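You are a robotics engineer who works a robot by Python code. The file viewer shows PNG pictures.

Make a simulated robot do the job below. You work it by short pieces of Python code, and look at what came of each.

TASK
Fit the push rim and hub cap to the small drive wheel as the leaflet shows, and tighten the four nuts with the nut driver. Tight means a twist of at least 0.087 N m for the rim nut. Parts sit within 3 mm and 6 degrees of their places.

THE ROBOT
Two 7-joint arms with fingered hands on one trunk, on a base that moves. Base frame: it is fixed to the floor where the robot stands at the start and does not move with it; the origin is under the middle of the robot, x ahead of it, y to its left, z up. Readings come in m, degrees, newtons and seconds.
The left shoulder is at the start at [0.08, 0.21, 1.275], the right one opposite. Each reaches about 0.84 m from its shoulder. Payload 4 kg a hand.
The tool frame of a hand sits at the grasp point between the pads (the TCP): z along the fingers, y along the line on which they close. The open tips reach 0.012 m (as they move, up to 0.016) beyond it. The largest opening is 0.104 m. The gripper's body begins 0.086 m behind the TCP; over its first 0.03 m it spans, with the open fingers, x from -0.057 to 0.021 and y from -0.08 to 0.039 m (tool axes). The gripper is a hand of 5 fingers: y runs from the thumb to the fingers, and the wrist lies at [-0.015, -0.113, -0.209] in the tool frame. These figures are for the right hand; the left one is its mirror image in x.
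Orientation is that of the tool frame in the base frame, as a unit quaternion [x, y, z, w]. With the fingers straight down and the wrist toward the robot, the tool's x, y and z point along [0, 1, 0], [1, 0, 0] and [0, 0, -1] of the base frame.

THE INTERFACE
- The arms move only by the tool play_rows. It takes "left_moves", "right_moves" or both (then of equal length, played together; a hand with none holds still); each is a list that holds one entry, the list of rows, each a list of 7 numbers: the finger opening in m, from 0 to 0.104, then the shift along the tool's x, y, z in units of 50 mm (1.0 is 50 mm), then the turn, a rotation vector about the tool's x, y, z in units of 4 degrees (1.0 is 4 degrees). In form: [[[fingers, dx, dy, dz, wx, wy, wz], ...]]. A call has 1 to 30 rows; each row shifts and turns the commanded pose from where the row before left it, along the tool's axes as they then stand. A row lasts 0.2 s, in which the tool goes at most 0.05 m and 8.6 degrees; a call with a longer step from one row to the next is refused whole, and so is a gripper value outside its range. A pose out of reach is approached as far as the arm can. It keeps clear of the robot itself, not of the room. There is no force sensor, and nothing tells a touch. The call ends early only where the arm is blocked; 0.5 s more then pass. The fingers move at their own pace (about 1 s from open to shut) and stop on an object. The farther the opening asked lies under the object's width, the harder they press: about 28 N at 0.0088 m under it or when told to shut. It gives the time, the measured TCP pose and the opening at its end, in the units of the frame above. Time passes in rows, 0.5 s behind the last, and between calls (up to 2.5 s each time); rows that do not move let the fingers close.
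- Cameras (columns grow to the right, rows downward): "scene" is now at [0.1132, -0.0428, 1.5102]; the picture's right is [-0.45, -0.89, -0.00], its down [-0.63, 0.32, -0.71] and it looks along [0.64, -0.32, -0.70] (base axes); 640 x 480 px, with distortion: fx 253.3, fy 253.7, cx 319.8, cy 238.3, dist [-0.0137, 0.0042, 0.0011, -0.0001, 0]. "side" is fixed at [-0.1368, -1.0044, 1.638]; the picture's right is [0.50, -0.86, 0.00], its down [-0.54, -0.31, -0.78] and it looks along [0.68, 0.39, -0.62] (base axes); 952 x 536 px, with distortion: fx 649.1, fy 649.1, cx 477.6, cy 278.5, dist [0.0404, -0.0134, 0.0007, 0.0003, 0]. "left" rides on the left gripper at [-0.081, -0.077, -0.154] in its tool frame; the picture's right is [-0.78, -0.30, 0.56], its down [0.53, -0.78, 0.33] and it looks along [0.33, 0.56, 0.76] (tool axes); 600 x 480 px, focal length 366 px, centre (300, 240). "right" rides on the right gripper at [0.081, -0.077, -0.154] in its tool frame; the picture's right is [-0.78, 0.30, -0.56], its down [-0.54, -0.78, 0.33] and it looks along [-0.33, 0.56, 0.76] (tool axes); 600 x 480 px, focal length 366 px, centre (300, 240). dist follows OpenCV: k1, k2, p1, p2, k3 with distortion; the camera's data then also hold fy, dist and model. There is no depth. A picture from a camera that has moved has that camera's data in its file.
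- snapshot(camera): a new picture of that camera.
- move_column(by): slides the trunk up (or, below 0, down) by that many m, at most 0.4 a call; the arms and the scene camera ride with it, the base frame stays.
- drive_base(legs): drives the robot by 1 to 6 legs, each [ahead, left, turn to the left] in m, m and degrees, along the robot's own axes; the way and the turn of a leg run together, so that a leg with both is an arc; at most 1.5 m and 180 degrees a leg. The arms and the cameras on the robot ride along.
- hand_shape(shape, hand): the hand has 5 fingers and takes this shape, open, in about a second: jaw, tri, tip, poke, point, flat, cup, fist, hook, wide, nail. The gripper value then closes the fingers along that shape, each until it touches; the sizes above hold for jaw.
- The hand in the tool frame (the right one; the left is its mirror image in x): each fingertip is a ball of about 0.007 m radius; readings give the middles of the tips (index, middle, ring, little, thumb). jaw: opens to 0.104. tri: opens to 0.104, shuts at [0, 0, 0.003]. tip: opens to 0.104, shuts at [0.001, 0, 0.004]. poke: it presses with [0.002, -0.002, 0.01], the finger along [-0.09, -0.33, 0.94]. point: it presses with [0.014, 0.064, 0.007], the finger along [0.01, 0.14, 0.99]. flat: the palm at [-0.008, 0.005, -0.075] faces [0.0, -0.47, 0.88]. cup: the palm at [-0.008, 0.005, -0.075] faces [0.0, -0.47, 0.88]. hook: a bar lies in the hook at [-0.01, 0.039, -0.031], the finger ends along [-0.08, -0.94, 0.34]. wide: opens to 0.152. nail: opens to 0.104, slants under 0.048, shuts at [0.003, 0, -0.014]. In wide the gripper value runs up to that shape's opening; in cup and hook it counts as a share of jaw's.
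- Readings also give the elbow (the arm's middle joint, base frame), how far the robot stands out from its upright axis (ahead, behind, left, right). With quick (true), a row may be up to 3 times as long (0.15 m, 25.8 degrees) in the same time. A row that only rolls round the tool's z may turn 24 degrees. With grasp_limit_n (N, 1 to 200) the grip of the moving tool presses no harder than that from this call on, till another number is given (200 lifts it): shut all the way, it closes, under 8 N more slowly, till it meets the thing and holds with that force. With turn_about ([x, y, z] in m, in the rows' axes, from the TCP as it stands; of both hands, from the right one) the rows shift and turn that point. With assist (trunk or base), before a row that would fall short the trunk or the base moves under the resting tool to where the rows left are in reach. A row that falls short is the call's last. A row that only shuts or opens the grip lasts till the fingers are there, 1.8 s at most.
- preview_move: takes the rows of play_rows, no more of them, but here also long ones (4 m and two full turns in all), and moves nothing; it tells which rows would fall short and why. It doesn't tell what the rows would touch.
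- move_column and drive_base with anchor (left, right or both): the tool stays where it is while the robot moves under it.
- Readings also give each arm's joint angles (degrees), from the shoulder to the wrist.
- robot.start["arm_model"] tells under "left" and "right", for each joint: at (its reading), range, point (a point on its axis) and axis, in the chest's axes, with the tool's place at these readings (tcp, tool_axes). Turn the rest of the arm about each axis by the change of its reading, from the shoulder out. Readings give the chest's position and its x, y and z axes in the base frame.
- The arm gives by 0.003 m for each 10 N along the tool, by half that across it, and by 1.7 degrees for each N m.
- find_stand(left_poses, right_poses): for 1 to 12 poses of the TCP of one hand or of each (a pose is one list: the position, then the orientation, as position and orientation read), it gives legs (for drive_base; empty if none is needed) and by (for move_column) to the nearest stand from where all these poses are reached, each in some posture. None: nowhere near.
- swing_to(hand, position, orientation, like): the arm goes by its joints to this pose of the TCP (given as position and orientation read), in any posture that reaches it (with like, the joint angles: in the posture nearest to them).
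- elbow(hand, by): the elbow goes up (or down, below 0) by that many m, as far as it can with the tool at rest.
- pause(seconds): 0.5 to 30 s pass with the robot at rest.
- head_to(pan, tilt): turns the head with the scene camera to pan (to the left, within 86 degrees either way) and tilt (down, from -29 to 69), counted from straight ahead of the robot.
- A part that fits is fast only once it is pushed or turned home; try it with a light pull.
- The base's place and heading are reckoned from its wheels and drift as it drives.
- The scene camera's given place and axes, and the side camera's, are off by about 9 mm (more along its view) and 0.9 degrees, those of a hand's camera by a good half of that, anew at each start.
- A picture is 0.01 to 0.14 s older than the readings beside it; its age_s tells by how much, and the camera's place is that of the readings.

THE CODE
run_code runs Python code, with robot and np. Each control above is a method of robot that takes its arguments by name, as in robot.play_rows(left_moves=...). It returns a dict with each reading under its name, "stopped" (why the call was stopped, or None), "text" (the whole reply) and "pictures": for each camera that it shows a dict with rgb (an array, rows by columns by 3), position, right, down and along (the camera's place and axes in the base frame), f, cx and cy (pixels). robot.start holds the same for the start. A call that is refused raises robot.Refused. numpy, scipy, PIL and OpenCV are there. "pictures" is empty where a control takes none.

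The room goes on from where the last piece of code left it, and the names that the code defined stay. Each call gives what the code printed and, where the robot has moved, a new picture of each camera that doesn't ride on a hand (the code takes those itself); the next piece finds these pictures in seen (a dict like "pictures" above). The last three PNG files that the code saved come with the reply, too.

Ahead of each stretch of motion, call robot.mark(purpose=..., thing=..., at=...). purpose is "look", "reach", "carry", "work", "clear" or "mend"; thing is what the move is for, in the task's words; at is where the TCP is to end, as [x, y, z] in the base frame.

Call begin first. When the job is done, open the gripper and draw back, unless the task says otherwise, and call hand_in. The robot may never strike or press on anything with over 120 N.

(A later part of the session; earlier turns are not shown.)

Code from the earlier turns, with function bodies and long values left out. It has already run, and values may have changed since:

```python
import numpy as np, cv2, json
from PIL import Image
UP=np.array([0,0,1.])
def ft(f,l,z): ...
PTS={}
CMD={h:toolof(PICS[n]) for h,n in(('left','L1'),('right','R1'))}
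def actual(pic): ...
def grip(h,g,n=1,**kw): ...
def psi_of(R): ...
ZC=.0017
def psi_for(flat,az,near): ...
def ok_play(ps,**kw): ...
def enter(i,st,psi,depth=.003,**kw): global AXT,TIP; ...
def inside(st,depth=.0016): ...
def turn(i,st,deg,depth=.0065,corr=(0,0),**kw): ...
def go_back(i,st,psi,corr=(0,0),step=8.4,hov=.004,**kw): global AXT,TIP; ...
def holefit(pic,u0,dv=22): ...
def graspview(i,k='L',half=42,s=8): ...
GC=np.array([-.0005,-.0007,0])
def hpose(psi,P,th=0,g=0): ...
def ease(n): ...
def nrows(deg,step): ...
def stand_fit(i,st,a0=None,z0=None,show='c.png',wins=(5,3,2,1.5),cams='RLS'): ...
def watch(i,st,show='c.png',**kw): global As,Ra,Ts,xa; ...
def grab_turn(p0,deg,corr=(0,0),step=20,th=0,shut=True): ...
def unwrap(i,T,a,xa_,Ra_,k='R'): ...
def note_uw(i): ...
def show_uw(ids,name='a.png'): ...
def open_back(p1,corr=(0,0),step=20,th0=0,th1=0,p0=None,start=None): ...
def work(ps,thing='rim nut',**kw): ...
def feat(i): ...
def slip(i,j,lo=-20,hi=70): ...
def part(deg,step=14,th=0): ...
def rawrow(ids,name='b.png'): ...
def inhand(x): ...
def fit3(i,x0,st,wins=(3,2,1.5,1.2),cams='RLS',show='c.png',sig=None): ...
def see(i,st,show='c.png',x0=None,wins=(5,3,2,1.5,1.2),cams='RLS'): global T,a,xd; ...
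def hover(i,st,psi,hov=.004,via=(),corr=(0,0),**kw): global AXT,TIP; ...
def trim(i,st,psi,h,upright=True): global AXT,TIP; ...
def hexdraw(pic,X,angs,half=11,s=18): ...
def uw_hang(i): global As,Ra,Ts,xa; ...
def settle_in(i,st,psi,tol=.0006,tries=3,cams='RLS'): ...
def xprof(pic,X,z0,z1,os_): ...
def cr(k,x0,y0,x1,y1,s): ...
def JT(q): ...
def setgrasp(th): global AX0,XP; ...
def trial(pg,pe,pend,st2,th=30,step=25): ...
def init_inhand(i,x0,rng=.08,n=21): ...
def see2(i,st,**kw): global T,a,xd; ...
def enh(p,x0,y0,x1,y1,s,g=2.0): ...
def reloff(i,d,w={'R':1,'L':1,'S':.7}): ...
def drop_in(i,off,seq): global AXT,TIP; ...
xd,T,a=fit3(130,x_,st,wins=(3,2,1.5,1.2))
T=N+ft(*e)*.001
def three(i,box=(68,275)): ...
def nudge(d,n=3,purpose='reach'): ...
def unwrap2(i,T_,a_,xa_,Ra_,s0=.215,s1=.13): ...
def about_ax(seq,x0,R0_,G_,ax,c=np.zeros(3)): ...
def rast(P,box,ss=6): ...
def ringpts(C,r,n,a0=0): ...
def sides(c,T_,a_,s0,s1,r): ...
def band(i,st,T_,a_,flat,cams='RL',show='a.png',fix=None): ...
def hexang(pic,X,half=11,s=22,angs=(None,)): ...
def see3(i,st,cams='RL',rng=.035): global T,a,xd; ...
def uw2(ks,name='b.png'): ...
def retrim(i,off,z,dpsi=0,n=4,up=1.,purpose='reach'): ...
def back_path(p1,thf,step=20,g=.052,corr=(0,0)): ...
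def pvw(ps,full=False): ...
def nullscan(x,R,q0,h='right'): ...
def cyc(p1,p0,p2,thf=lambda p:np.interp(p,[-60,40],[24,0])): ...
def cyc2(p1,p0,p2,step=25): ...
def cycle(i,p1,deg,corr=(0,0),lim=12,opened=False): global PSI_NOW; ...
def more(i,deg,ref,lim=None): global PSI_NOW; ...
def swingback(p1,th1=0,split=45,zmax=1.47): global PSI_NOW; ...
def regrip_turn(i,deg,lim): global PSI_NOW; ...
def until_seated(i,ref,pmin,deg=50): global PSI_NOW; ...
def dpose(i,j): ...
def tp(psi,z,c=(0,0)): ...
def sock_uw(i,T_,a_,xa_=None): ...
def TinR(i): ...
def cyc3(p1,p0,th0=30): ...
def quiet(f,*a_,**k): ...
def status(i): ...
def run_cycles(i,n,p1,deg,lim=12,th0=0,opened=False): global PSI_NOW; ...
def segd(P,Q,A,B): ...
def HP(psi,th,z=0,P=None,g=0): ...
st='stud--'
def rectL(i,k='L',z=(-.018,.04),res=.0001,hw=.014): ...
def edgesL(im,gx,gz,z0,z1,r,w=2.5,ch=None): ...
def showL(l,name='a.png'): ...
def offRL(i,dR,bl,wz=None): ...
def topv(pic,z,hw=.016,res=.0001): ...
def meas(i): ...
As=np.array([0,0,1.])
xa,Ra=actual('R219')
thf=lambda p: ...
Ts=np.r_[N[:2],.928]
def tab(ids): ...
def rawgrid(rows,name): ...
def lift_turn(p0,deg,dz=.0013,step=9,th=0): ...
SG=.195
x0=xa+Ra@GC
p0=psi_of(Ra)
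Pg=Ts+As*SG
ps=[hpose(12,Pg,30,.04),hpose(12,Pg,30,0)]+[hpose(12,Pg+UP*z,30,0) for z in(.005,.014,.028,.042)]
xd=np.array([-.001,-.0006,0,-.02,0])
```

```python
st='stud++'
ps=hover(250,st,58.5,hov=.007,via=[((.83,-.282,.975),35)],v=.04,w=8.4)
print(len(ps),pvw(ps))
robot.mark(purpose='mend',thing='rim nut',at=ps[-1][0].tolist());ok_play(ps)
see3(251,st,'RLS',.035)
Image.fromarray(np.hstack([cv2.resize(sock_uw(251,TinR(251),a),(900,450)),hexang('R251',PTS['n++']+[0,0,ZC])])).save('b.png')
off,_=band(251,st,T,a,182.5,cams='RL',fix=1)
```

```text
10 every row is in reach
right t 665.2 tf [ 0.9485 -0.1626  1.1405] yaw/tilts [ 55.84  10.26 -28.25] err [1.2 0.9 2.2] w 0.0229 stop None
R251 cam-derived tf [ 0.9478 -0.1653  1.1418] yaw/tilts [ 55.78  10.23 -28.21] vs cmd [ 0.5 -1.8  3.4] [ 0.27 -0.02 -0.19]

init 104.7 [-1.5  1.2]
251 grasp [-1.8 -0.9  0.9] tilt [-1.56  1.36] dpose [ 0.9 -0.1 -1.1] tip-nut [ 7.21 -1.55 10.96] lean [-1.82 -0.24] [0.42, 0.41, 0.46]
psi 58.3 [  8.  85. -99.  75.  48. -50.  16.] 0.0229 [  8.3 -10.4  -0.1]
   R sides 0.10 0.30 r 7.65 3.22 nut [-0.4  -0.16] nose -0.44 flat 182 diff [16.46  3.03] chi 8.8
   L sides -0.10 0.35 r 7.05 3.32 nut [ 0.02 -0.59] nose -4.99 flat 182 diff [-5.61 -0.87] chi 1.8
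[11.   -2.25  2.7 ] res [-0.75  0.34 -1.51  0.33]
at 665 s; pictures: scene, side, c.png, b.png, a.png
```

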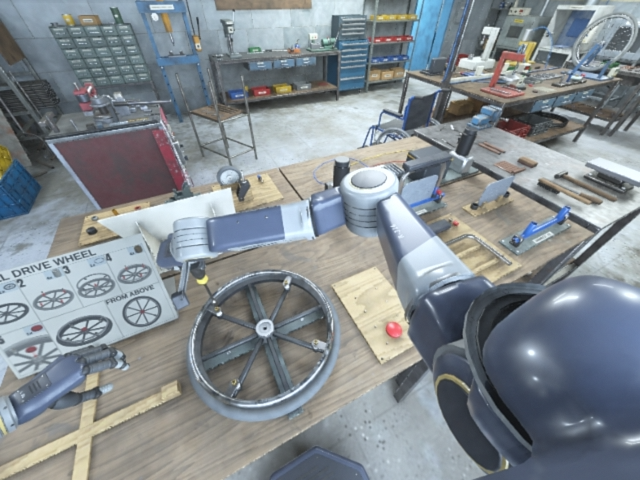

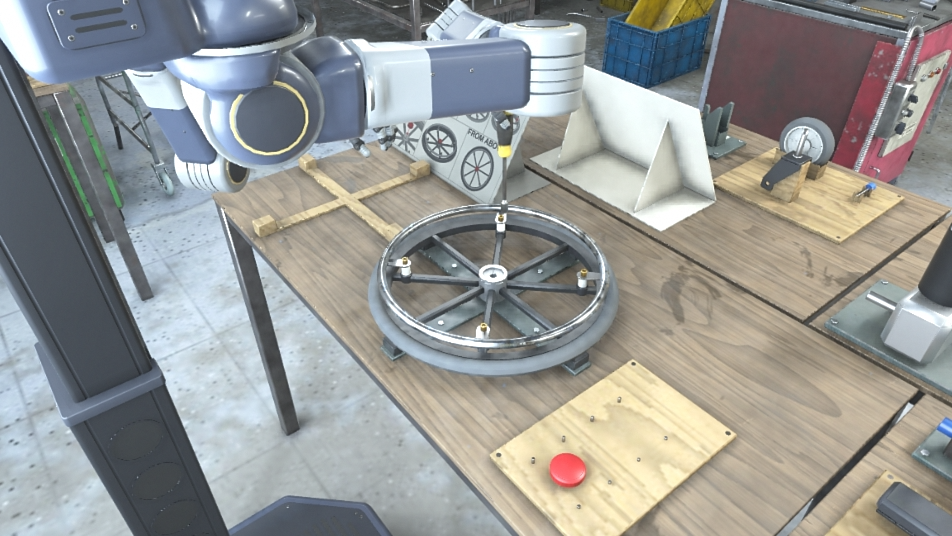

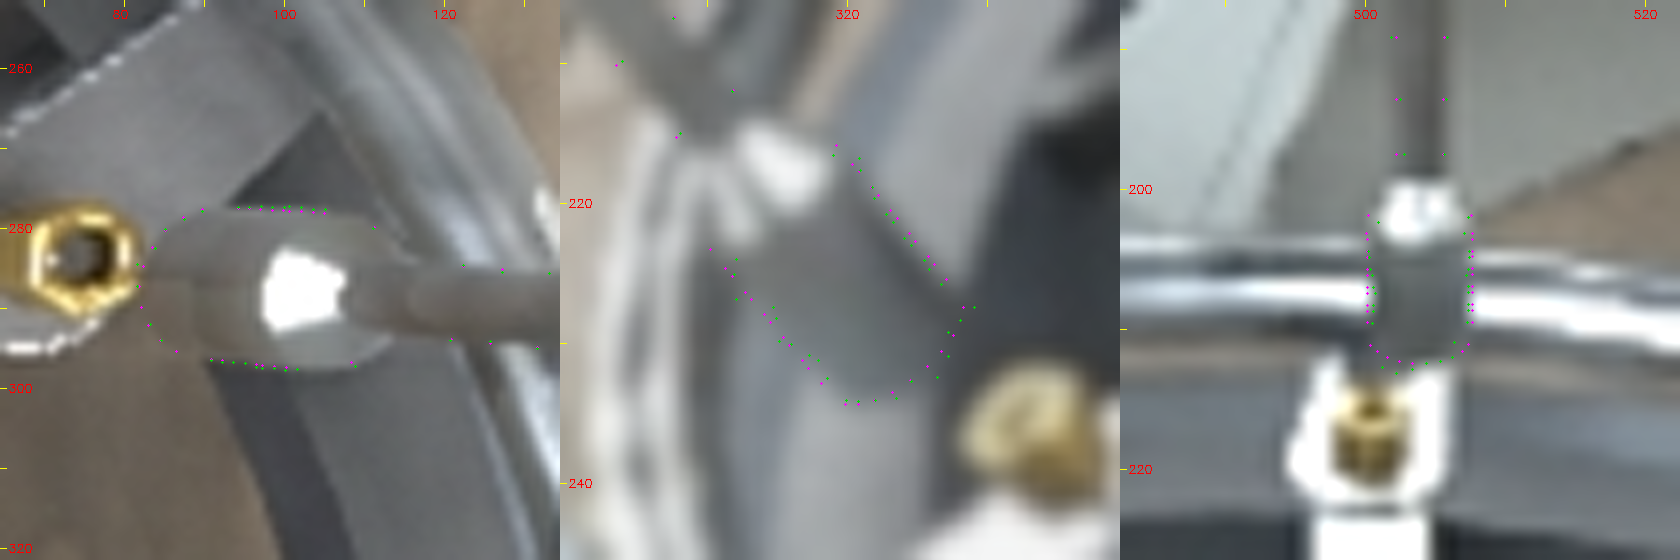

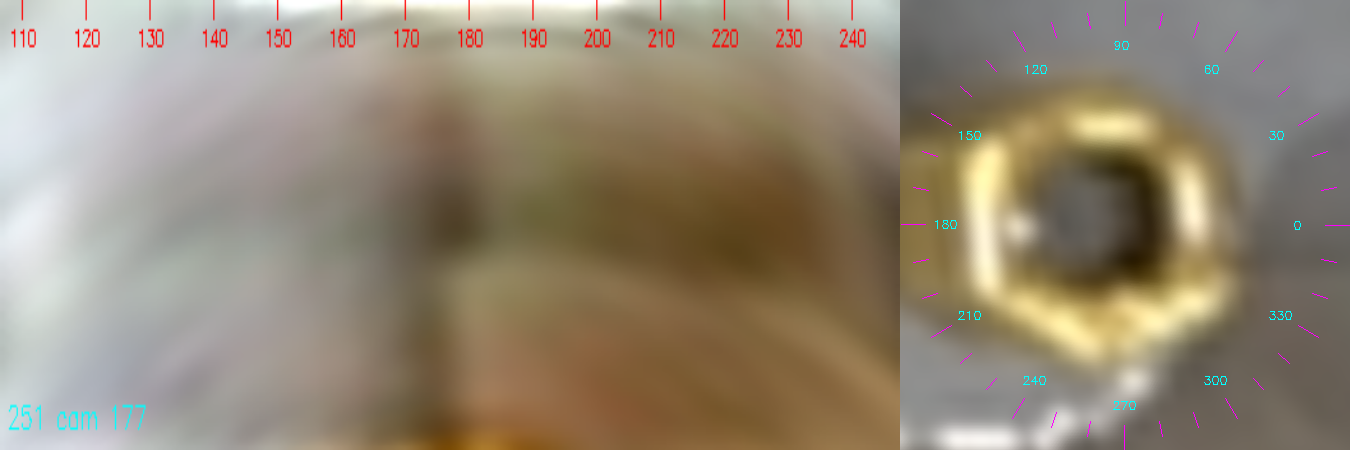

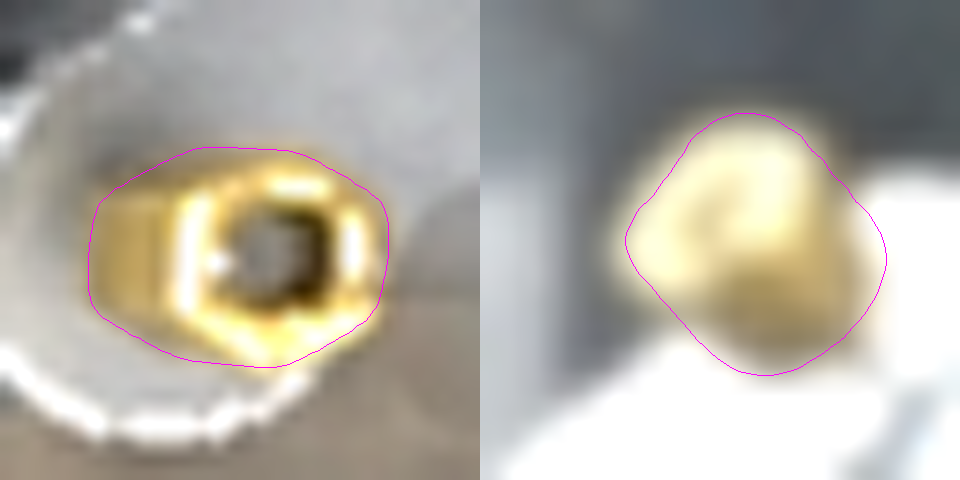

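```python
retrim(251,(7.4,-1.8,11.0),z=4.2,dpsi=2.5,n=5,up=1,purpose='mend')
see3(252,st,'RLS',.02)
off,_=band(252,st,T,a,182.5,cams='RL',fix=1)
Image.fromarray(cv2.resize(sock_uw(252,TinR(252),a),(900,300))).save('b.png')
```

```text
right t 666.5 tf [ 0.9466 -0.1621  1.1337] yaw/tilts [ 58.64  10.94 -26.57] err [ 0.6 -1.1  2. ] w 0.0229 stop None
R252 cam-derived tf [ 0.9462 -0.1609  1.1343] yaw/tilts [ 58.74  11.   -26.68] vs cmd [0.2 0.  2.7] [ 0.06 -0.13 -0.03]

init 94.2 [-2.   0.7]
252 grasp [-2.8 -0.1  0.9] tilt [-1.52  0.47] dpose [ 1.  -2.1 -1.4] tip-nut [-0.09 -2.81  3.11] lean [0.28 0.91] [0.46, 0.34, 0.47]
psi 61.0 [  8.  84. -99.  73.  52. -48.  11.] 0.0229 [  8.3 -10.4  -0.1]
   R sides 0.30 -0.10 r 7.35 3.72 nut [-0.13 -1.62] nose -0.97 flat 182 diff [0.76 2.76] chi 1.6
   L sides 0.30 0.00 r 7.55 2.92 nut [-0.17 -0.95] nose -0.23 flat 182 diff [-0.27 -2.13] chi 1.2
[-0.08 -2.09  1.85] res [-0.01  0.   -0.01  0.  ]
at 667 s; pictures: scene, side, c.png, a.png, b.png
```

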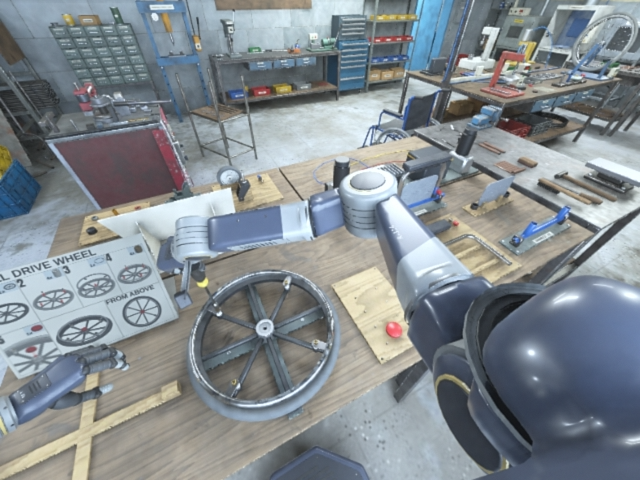

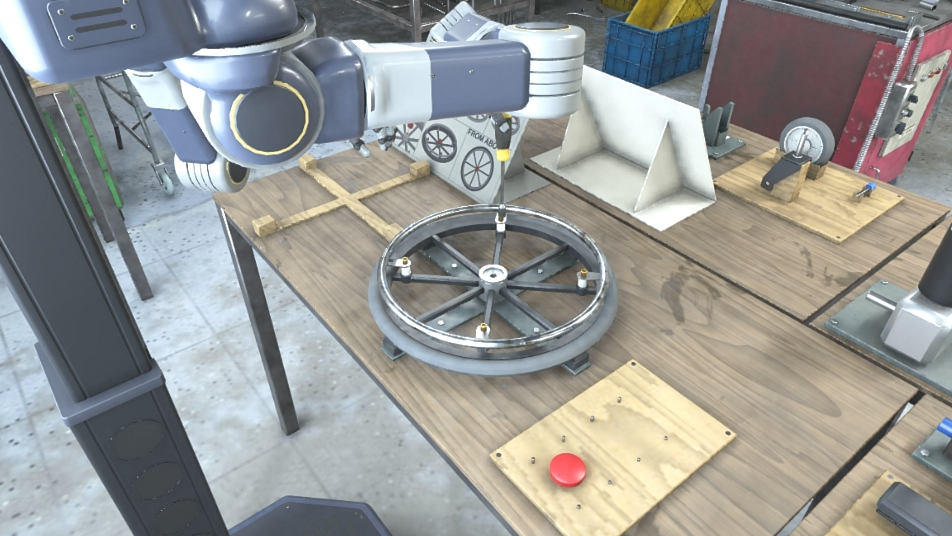

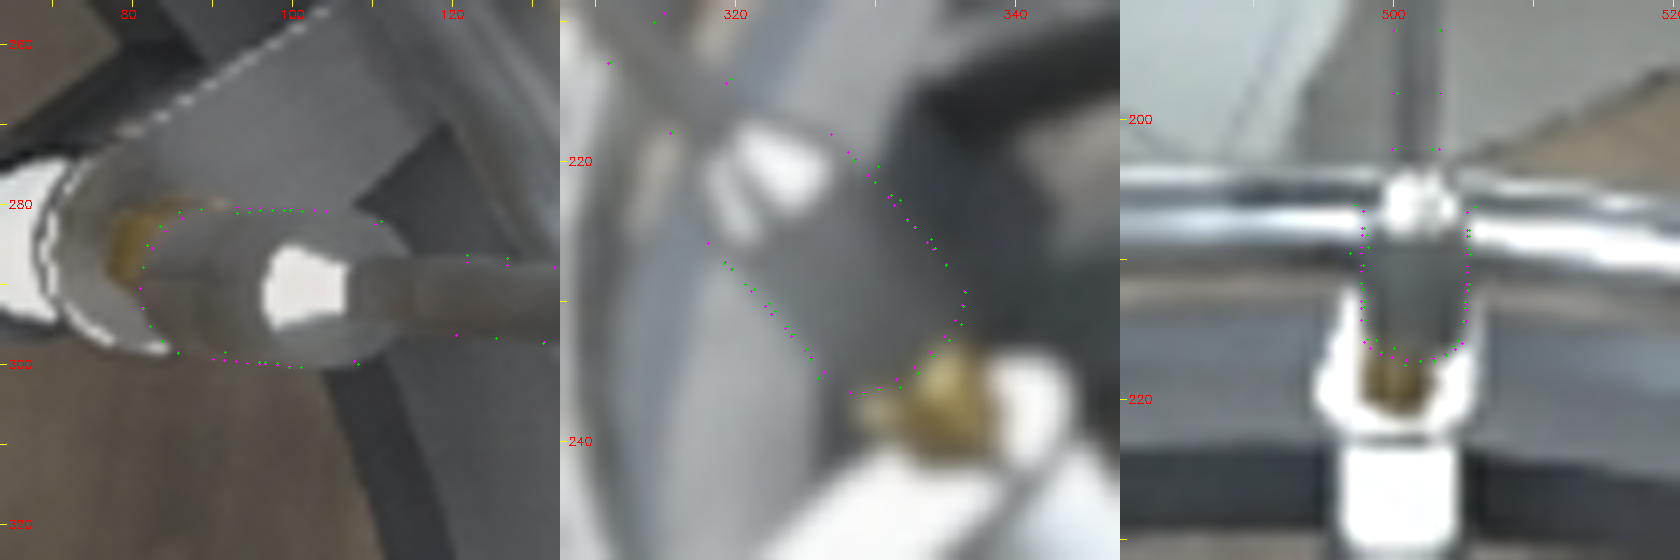

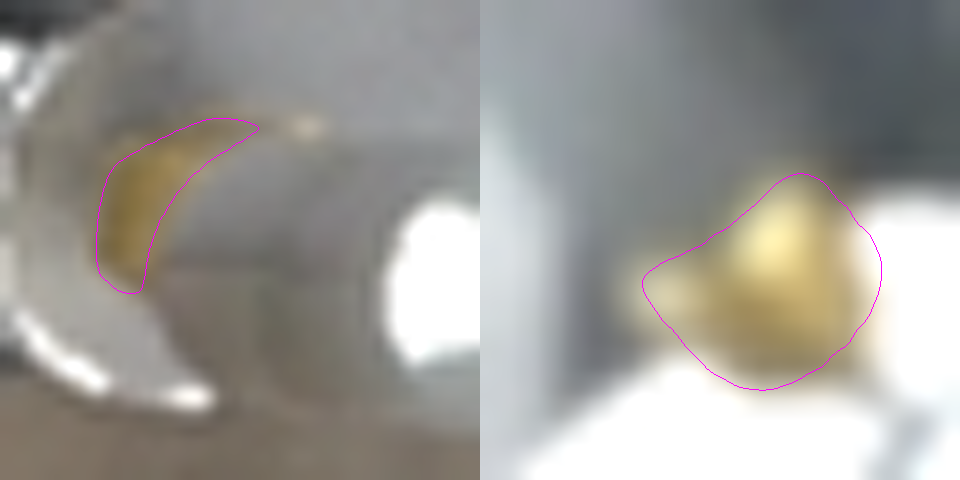

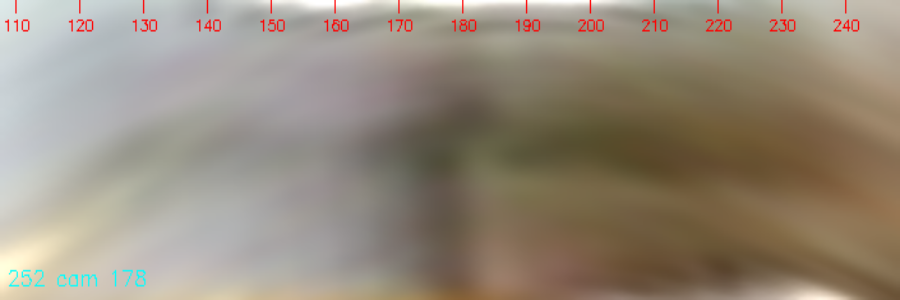

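```python
nudge((.08,2.2,.4),3,purpose='mend')
see3(253,st,'RLS',.015)
off,_=band(253,st,T,a,182.5,cams='RL',fix=1)
Image.fromarray(cv2.resize(sock_uw(253,TinR(253),a),(900,300))).save('b.png')
```

```text
right t 667.5 tf [ 0.9458 -0.1601  1.1339] yaw/tilts [ 58.64  10.94 -26.57] err [-0.3 -1.4  1.8] w 0.0229 stop None
R253 cam-derived tf [ 0.9464 -0.1592  1.1345] yaw/tilts [ 58.62  11.03 -26.69] vs cmd [ 0.4 -0.5  2.4] [ 0.03 -0.12 -0.14]

init 99.4 [-1.5  0.3]
253 grasp [-2.4 -0.3  0.7] tilt [-1.52  0.49] dpose [ 0.7 -1.5 -0.9] tip-nut [-0.59 -0.6   3.95] lean [0.27 0.91] [0.46, 0.31, 0.41]
psi 60.9 [  8.  85. -99.  73.  52. -48.  11.] 0.0229 [  8.3 -10.4  -0.1]
   R sides 0.20 -0.10 r 7.35 3.62 nut [ 0.43 -1.51] nose -0.70 flat 182 diff [0.82 0.58] chi 0.9
   L sides 0.30 0.10 r 7.45 3.22 nut [-0.   -1.13] nose -0.10 flat 182 diff [-1.13 -1.42] chi 1.3
[-0.47 -0.29  2.37] res [ 0.2  -0.08  0.38 -0.08]
at 667 s; pictures: scene, side, c.png, a.png, b.png
```

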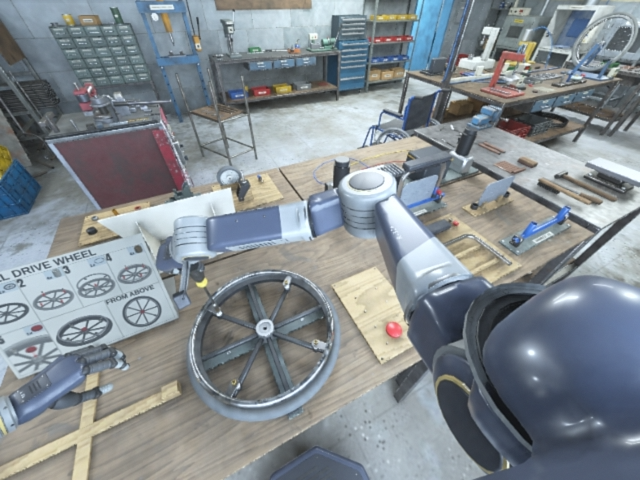

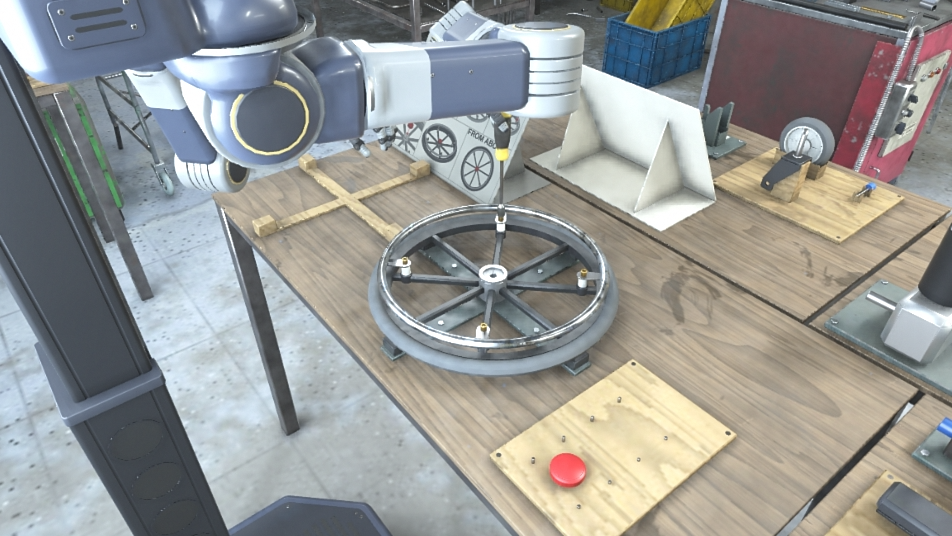

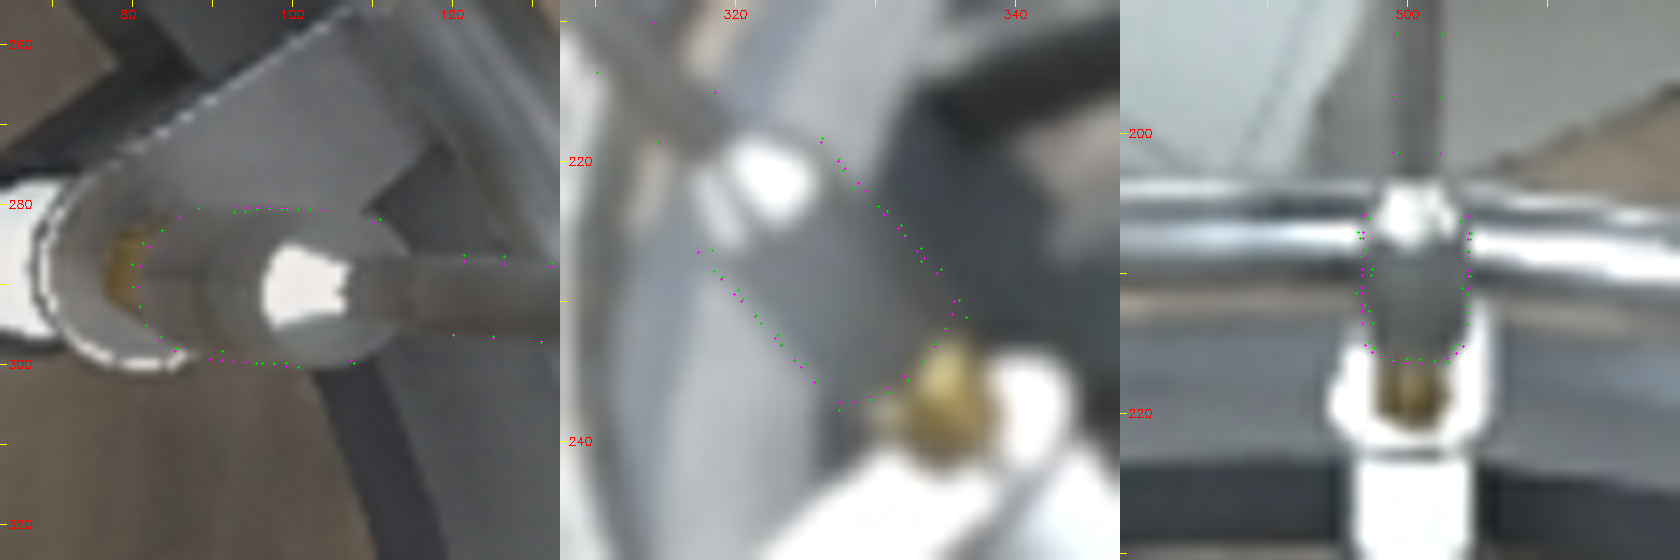

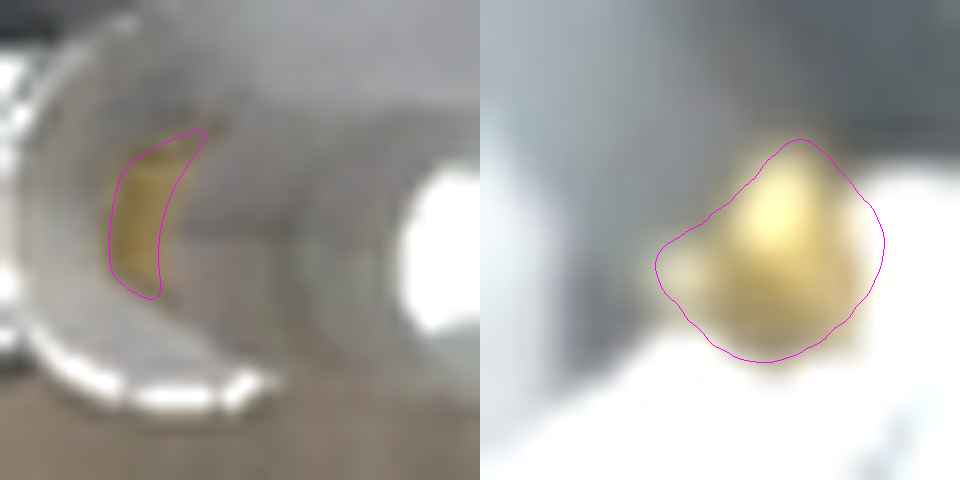

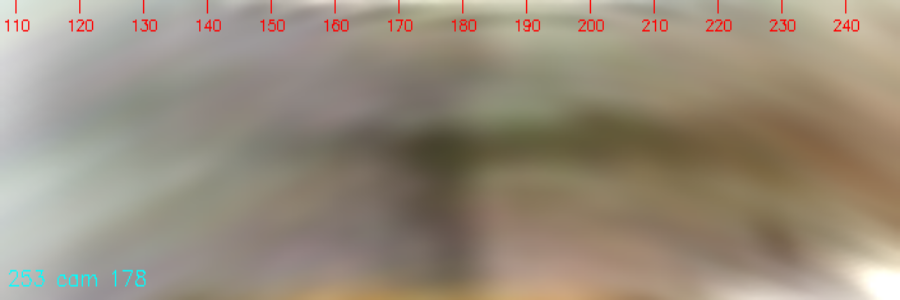

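```python
x0,R0_=CMD['right']
ps=[(x0+ft(*d)*.001,R0_,0) for d in[(.25,.4,-.1),(.25,.4,-.8),(.25,.4,-2.),(.25,.4,-3.5),(.25,.4,-5.),(.25,.4,-5.7)]]
robot.mark(purpose='mend',thing='rim nut',at=ps[-1][0].tolist());ok_play(ps)
see3(254,st,'RLS',.012)
```

```text
right t 669.1 tf [ 0.9479 -0.1577  1.1279] yaw/tilts [ 58.64  10.94 -26.57] err [1.5 0.6 1.5] w 0.021 stop None
R254 cam-derived tf [ 0.9474 -0.1586  1.1282] yaw/tilts [ 58.76  10.89 -26.58] vs cmd [ 1.  -0.3  1.9] [ 0.2  -0.11 -0.02]

init 100.5 [-1.5  0.2]
254 grasp [-1.7 -0.8  1.4] tilt [-1.91  0.41] dpose [ 0.7 -1.5 -0.8] tip-nut [ 0.28 -0.43 -2.89] lean [0.05 1.02] [0.37, 0.29, 0.47]
psi 61.0 [  8.  84. -99.  72.  51. -48.  11.] 0.021 [ 8.7 -9.3 -0.3]
at 669 s; pictures: scene, side, c.png
```

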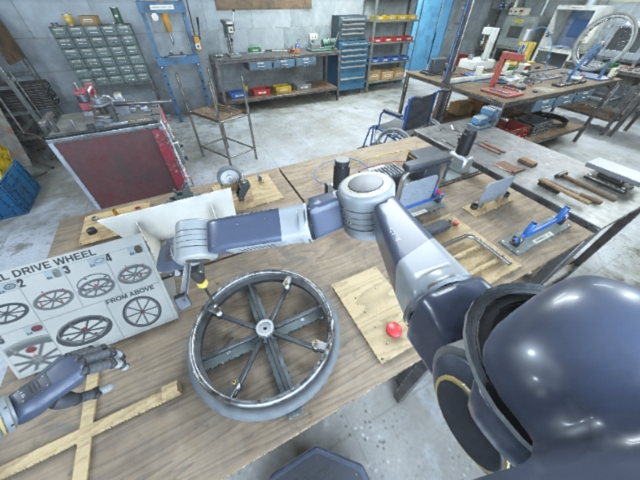

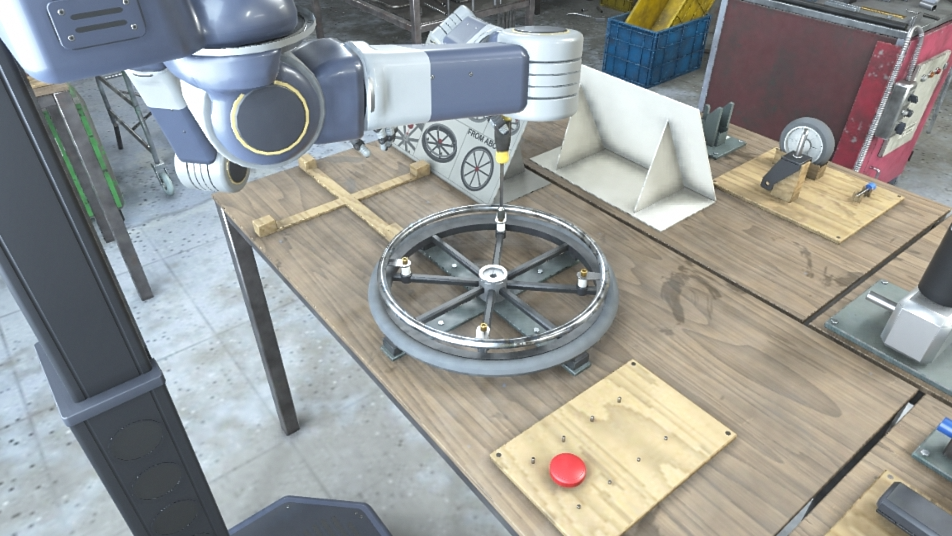

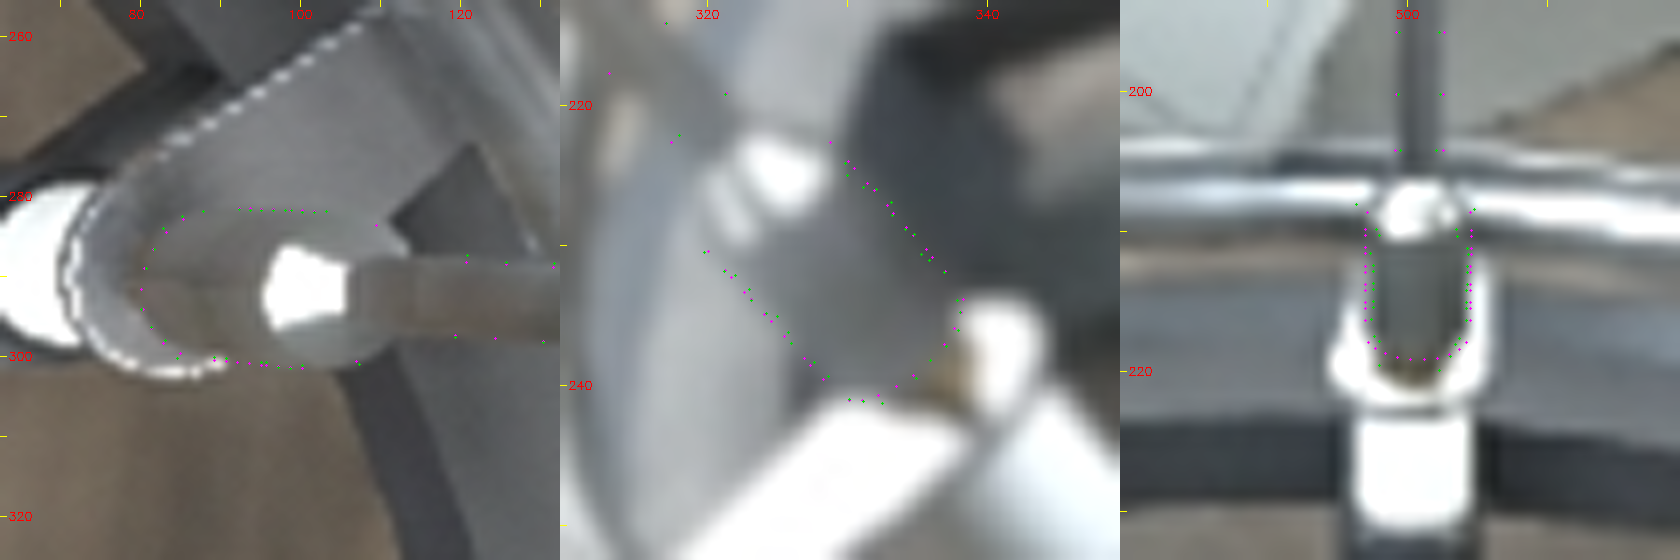

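```python
N=PTS['n++'].copy();TIP,AXT=inhand(xd);Ra_=actual('R254')[1];T0=np.r_[N[:2],T[2]];CMD['right']=(T0-Ra_@TIP,Ra_);print(T[2])
z0=T[2];ps=[tp(61,z0-.0015),tp(61,.9279)]+[tp(61-28*k,.9279) for k in ease(nrows(28,8))]
print(len(ps),pvw(ps));work(ps);PSI_NOW=33
see3(255,st,'RLS',.03);print(T[2]);uw2([254,255]);rawgrid([[253,254,255]],'a.png')
```

```text
0.931007585213062
7 every row is in reach
right t 670.9 tf [ 0.9477 -0.1608  1.1254] yaw/tilts [ 30.99   9.83 -26.49] err [-0.7  2.1  1. ] w 0.0181 stop None
R255 cam-derived tf [ 0.9471 -0.1605  1.1249] yaw/tilts [ 31.05   9.78 -26.46] vs cmd [-1.4  2.3  0.6] [ 0.02 -0.1   0.27]

init 97.3 [-2.6  0.4]
255 grasp [-2.3 -2.2  1.9] tilt [-2.22  0.92] dpose [ 0.1 -2.1  0.2] tip-nut [ 0.23 -0.73 -5.74] lean [-0.68 -0.08] [0.48, 0.38, 0.49]
psi 33.3 [ -2.  82. -97.  66.  41. -68.  39.] 0.0181 [ 8.3 -7.8 -4. ]
0.9281606989886054
at 671 s; pictures: scene, side, c.png, b.png, a.png
```

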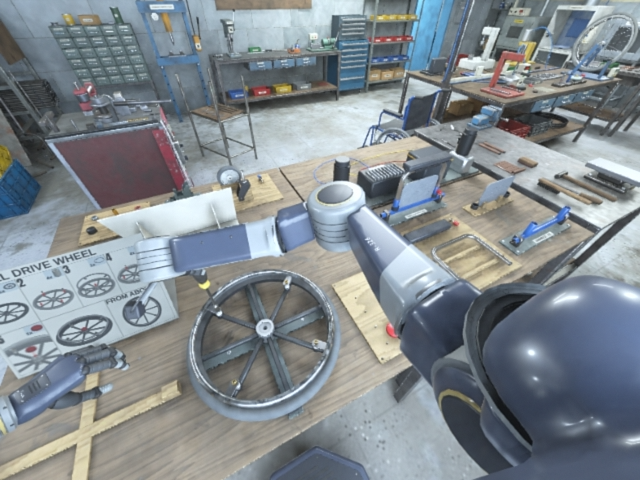

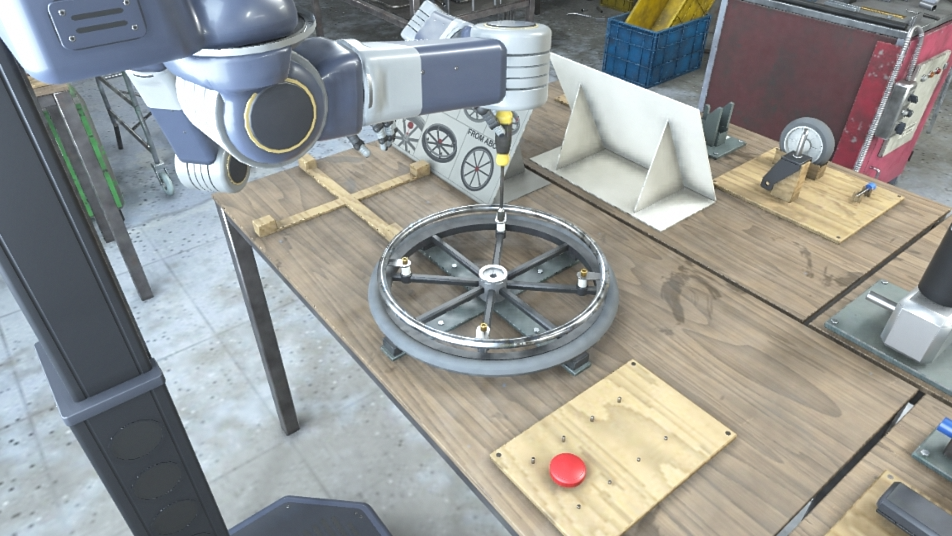

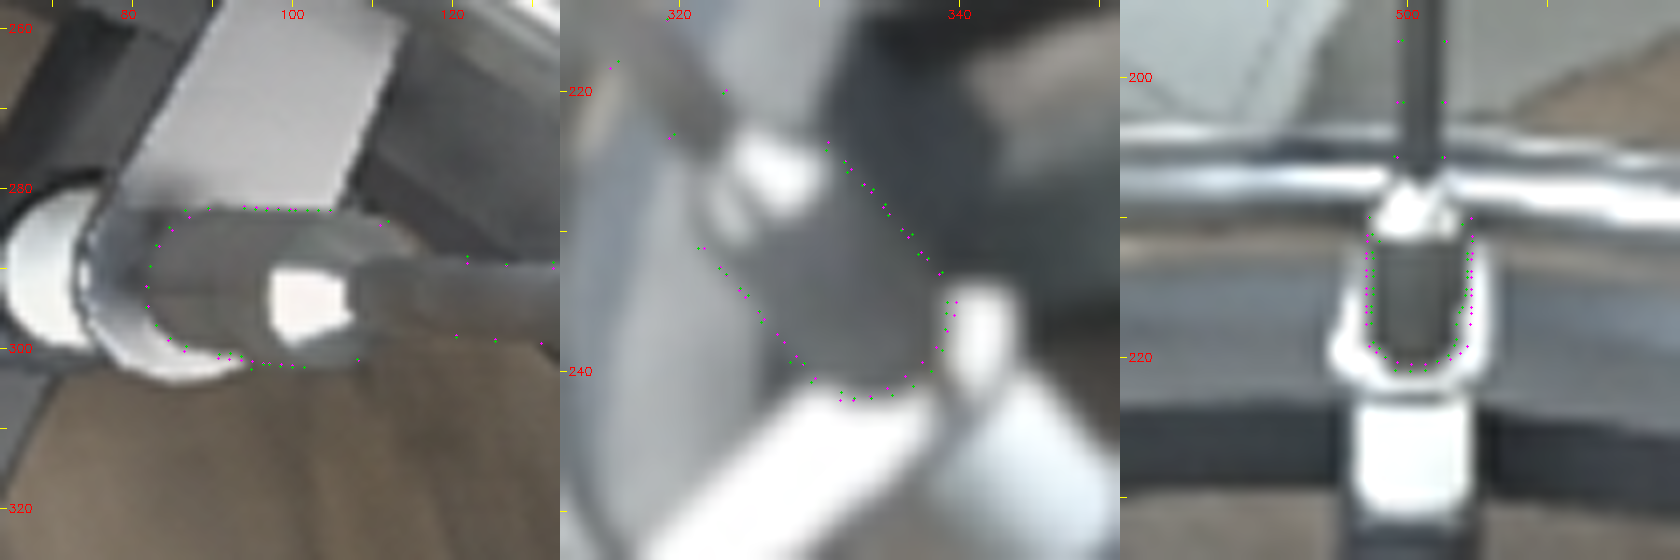

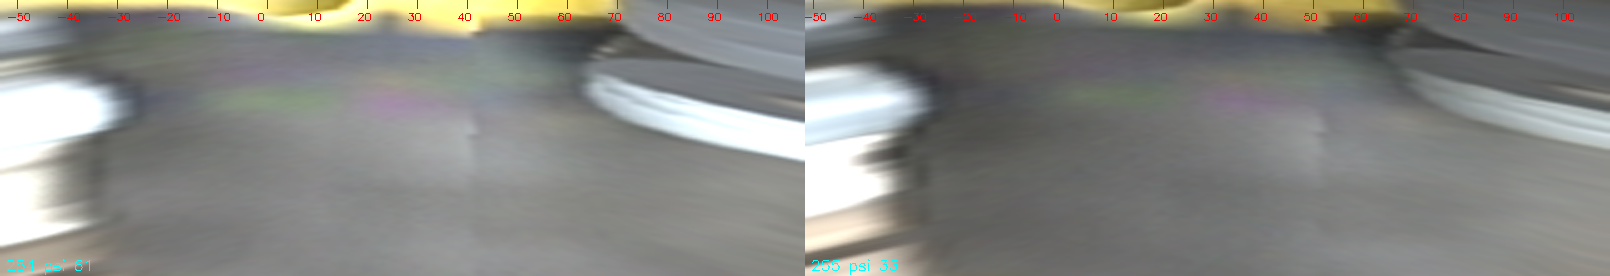

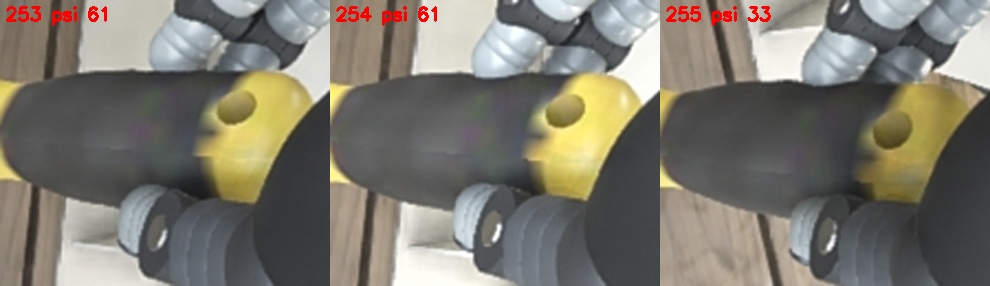

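```python
ps=[tp(33-20*k,.9279) for k in ease(nrows(20,7))]
print(len(ps),pvw(ps));work(ps);PSI_NOW=13
see3(256,st,'RLS',.03);print(T[2]);uw2([255,256]);rawgrid([[254,255,256]],'a.png')
```

```text
4 every row is in reach
right t 672.3 tf [ 0.9492 -0.1617  1.1251] yaw/tilts [ 11.32   9.74 -26.73] err [0.  1.2 0.7] w 0.0187 stop None
R256 cam-derived tf [ 0.9492 -0.1613  1.1261] yaw/tilts [ 11.3    9.74 -26.72] vs cmd [0.1 1.6 1.8] [-0.25 -0.19  0.57]
n+- [ 0.4 -0.3] bolt2 [ 0.5 -0.8] 
R256 loc [-0.4  0.  -0.3] [ 0.01  0.01 -0.  ] cost 0.6 2
init 107.5 [-1.9  0.9]
256 grasp [-4.  -2.3  2.3] tilt [-1.38  0.89] dpose [-0.6 -0.8 -0.1] tip-nut [ 0.21 -0.29 -5.58] lean [-0.6  -0.46] [0.52, 0.39, 0.44]
psi 13.6 [-13.  82. -96.  53.  41. -80.  51.] 0.0187 [ 8.3 -7.2 -3.5]
0.9283172420615489
at 672 s; pictures: scene, side, c.png, b.png, a.png
```

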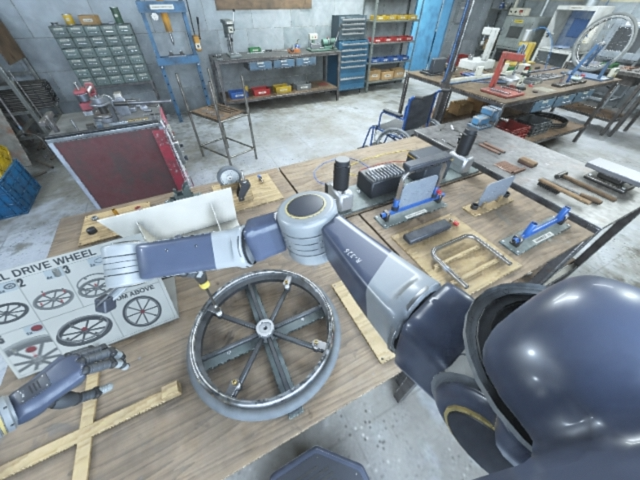

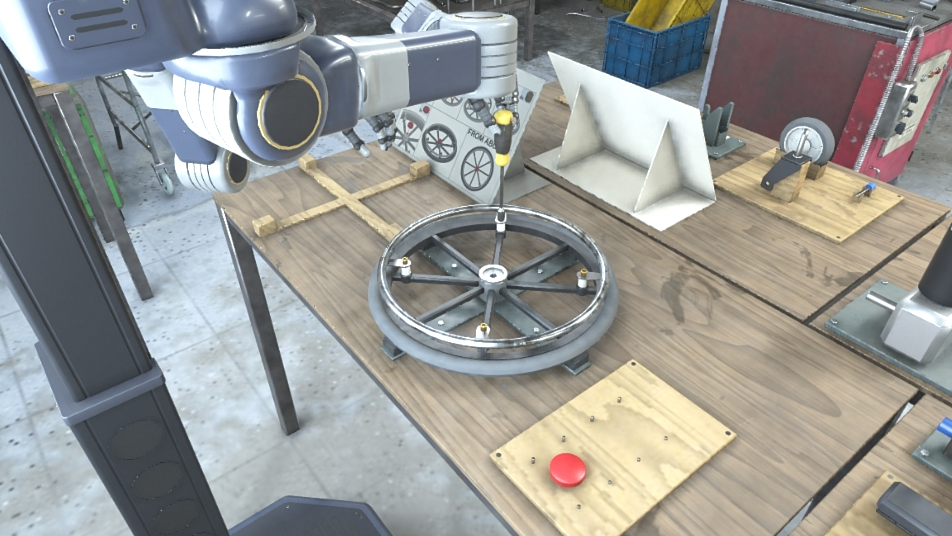

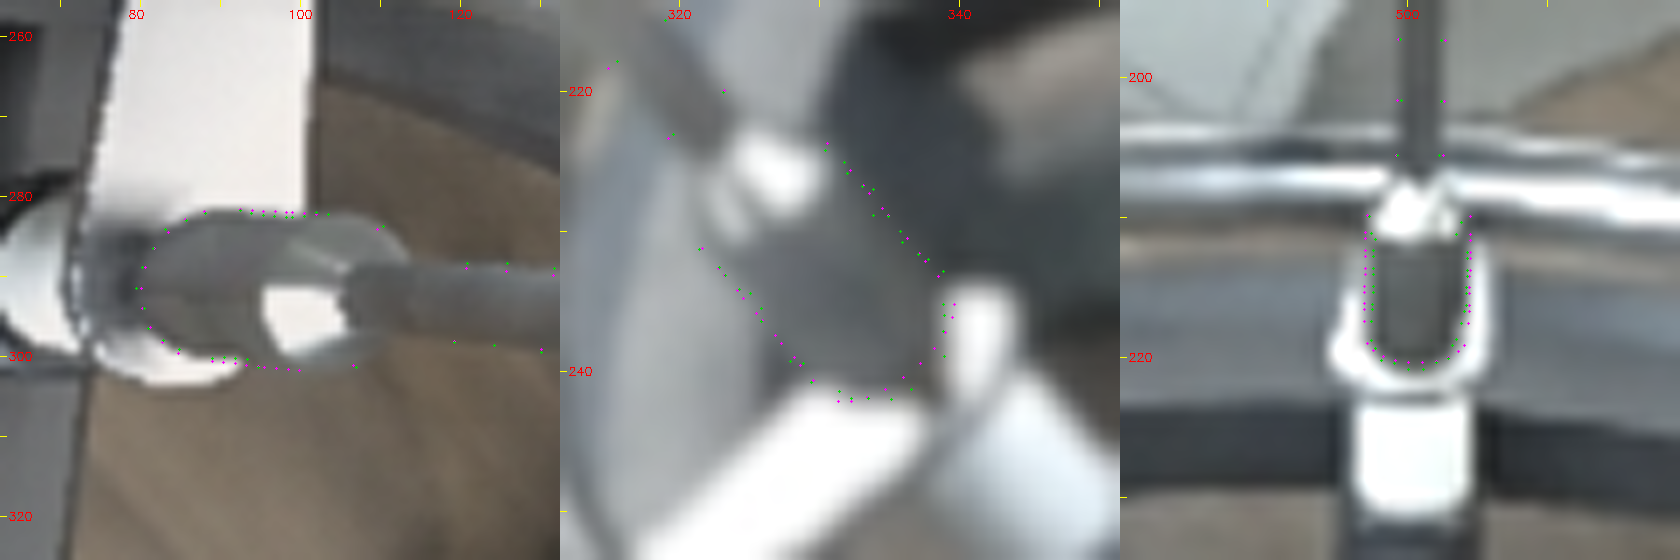

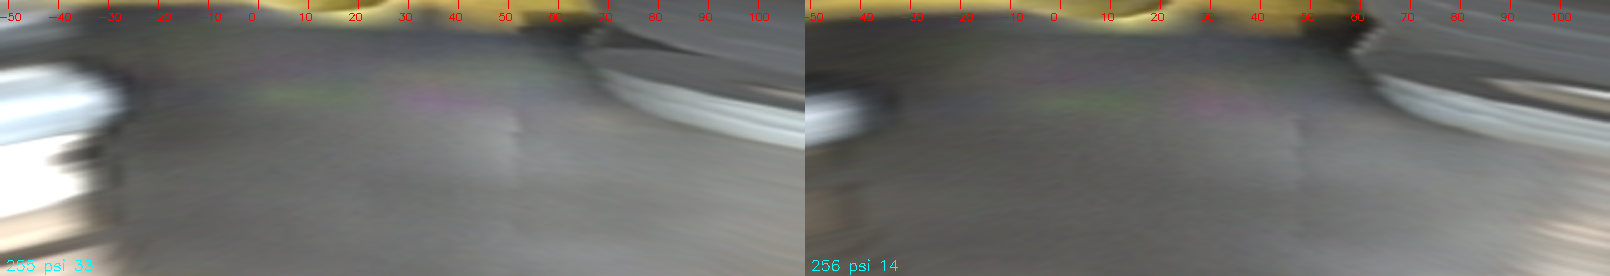

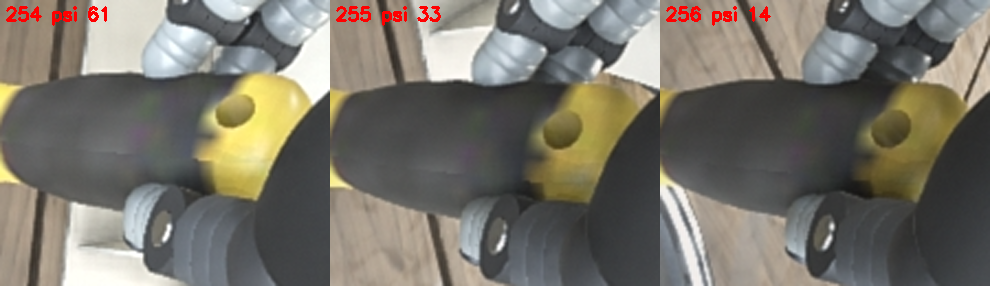

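```python
ps=[tp(13-28*k,.9279) for k in ease(nrows(28,8))]
print(len(ps),pvw(ps));work(ps);PSI_NOW=-15
see3(257,st,'RLS',.03);print(T[2]);uw2([256,257]);rawgrid([[254,255,256,257]],'a.png')
```

```text
5 every row is in reach
right t 673.7 tf [ 0.9509 -0.1604  1.1258] yaw/tilts [-16.67   9.92 -26.78] err [1.  3.  1.4] w 0.0187 stop None
R257 cam-derived tf [ 0.9507 -0.1597  1.1262] yaw/tilts [-16.58   9.9  -26.76] vs cmd [0.8 3.6 1.8] [-0.3   0.11  0.7 ]
n+- [-0.6 -0.3] hub [-1.8  0.2] bolt2 [-1.2 -0.7] 
R257 loc [-0.4 -1.1  0.2] [-0.02  0.01  0.  ] cost 1.6 3
init 107.2 [-1.4  0.9]
257 grasp [-3.9 -2.   3.1] tilt [-1.58  0.88] dpose [-0.6 -0.5 -0.1] tip-nut [ 0.22 -0.39 -5.75] lean [-0.53  0.15] [0.51, 0.35, 0.4]
psi -14.3 [-32.  82. -91.  17.  43. -88.  58.] 0.0187 [ 8.3 -6.  -0.8]
0.9281538556726565
at 674 s; pictures: scene, side, c.png, b.png, a.png
```

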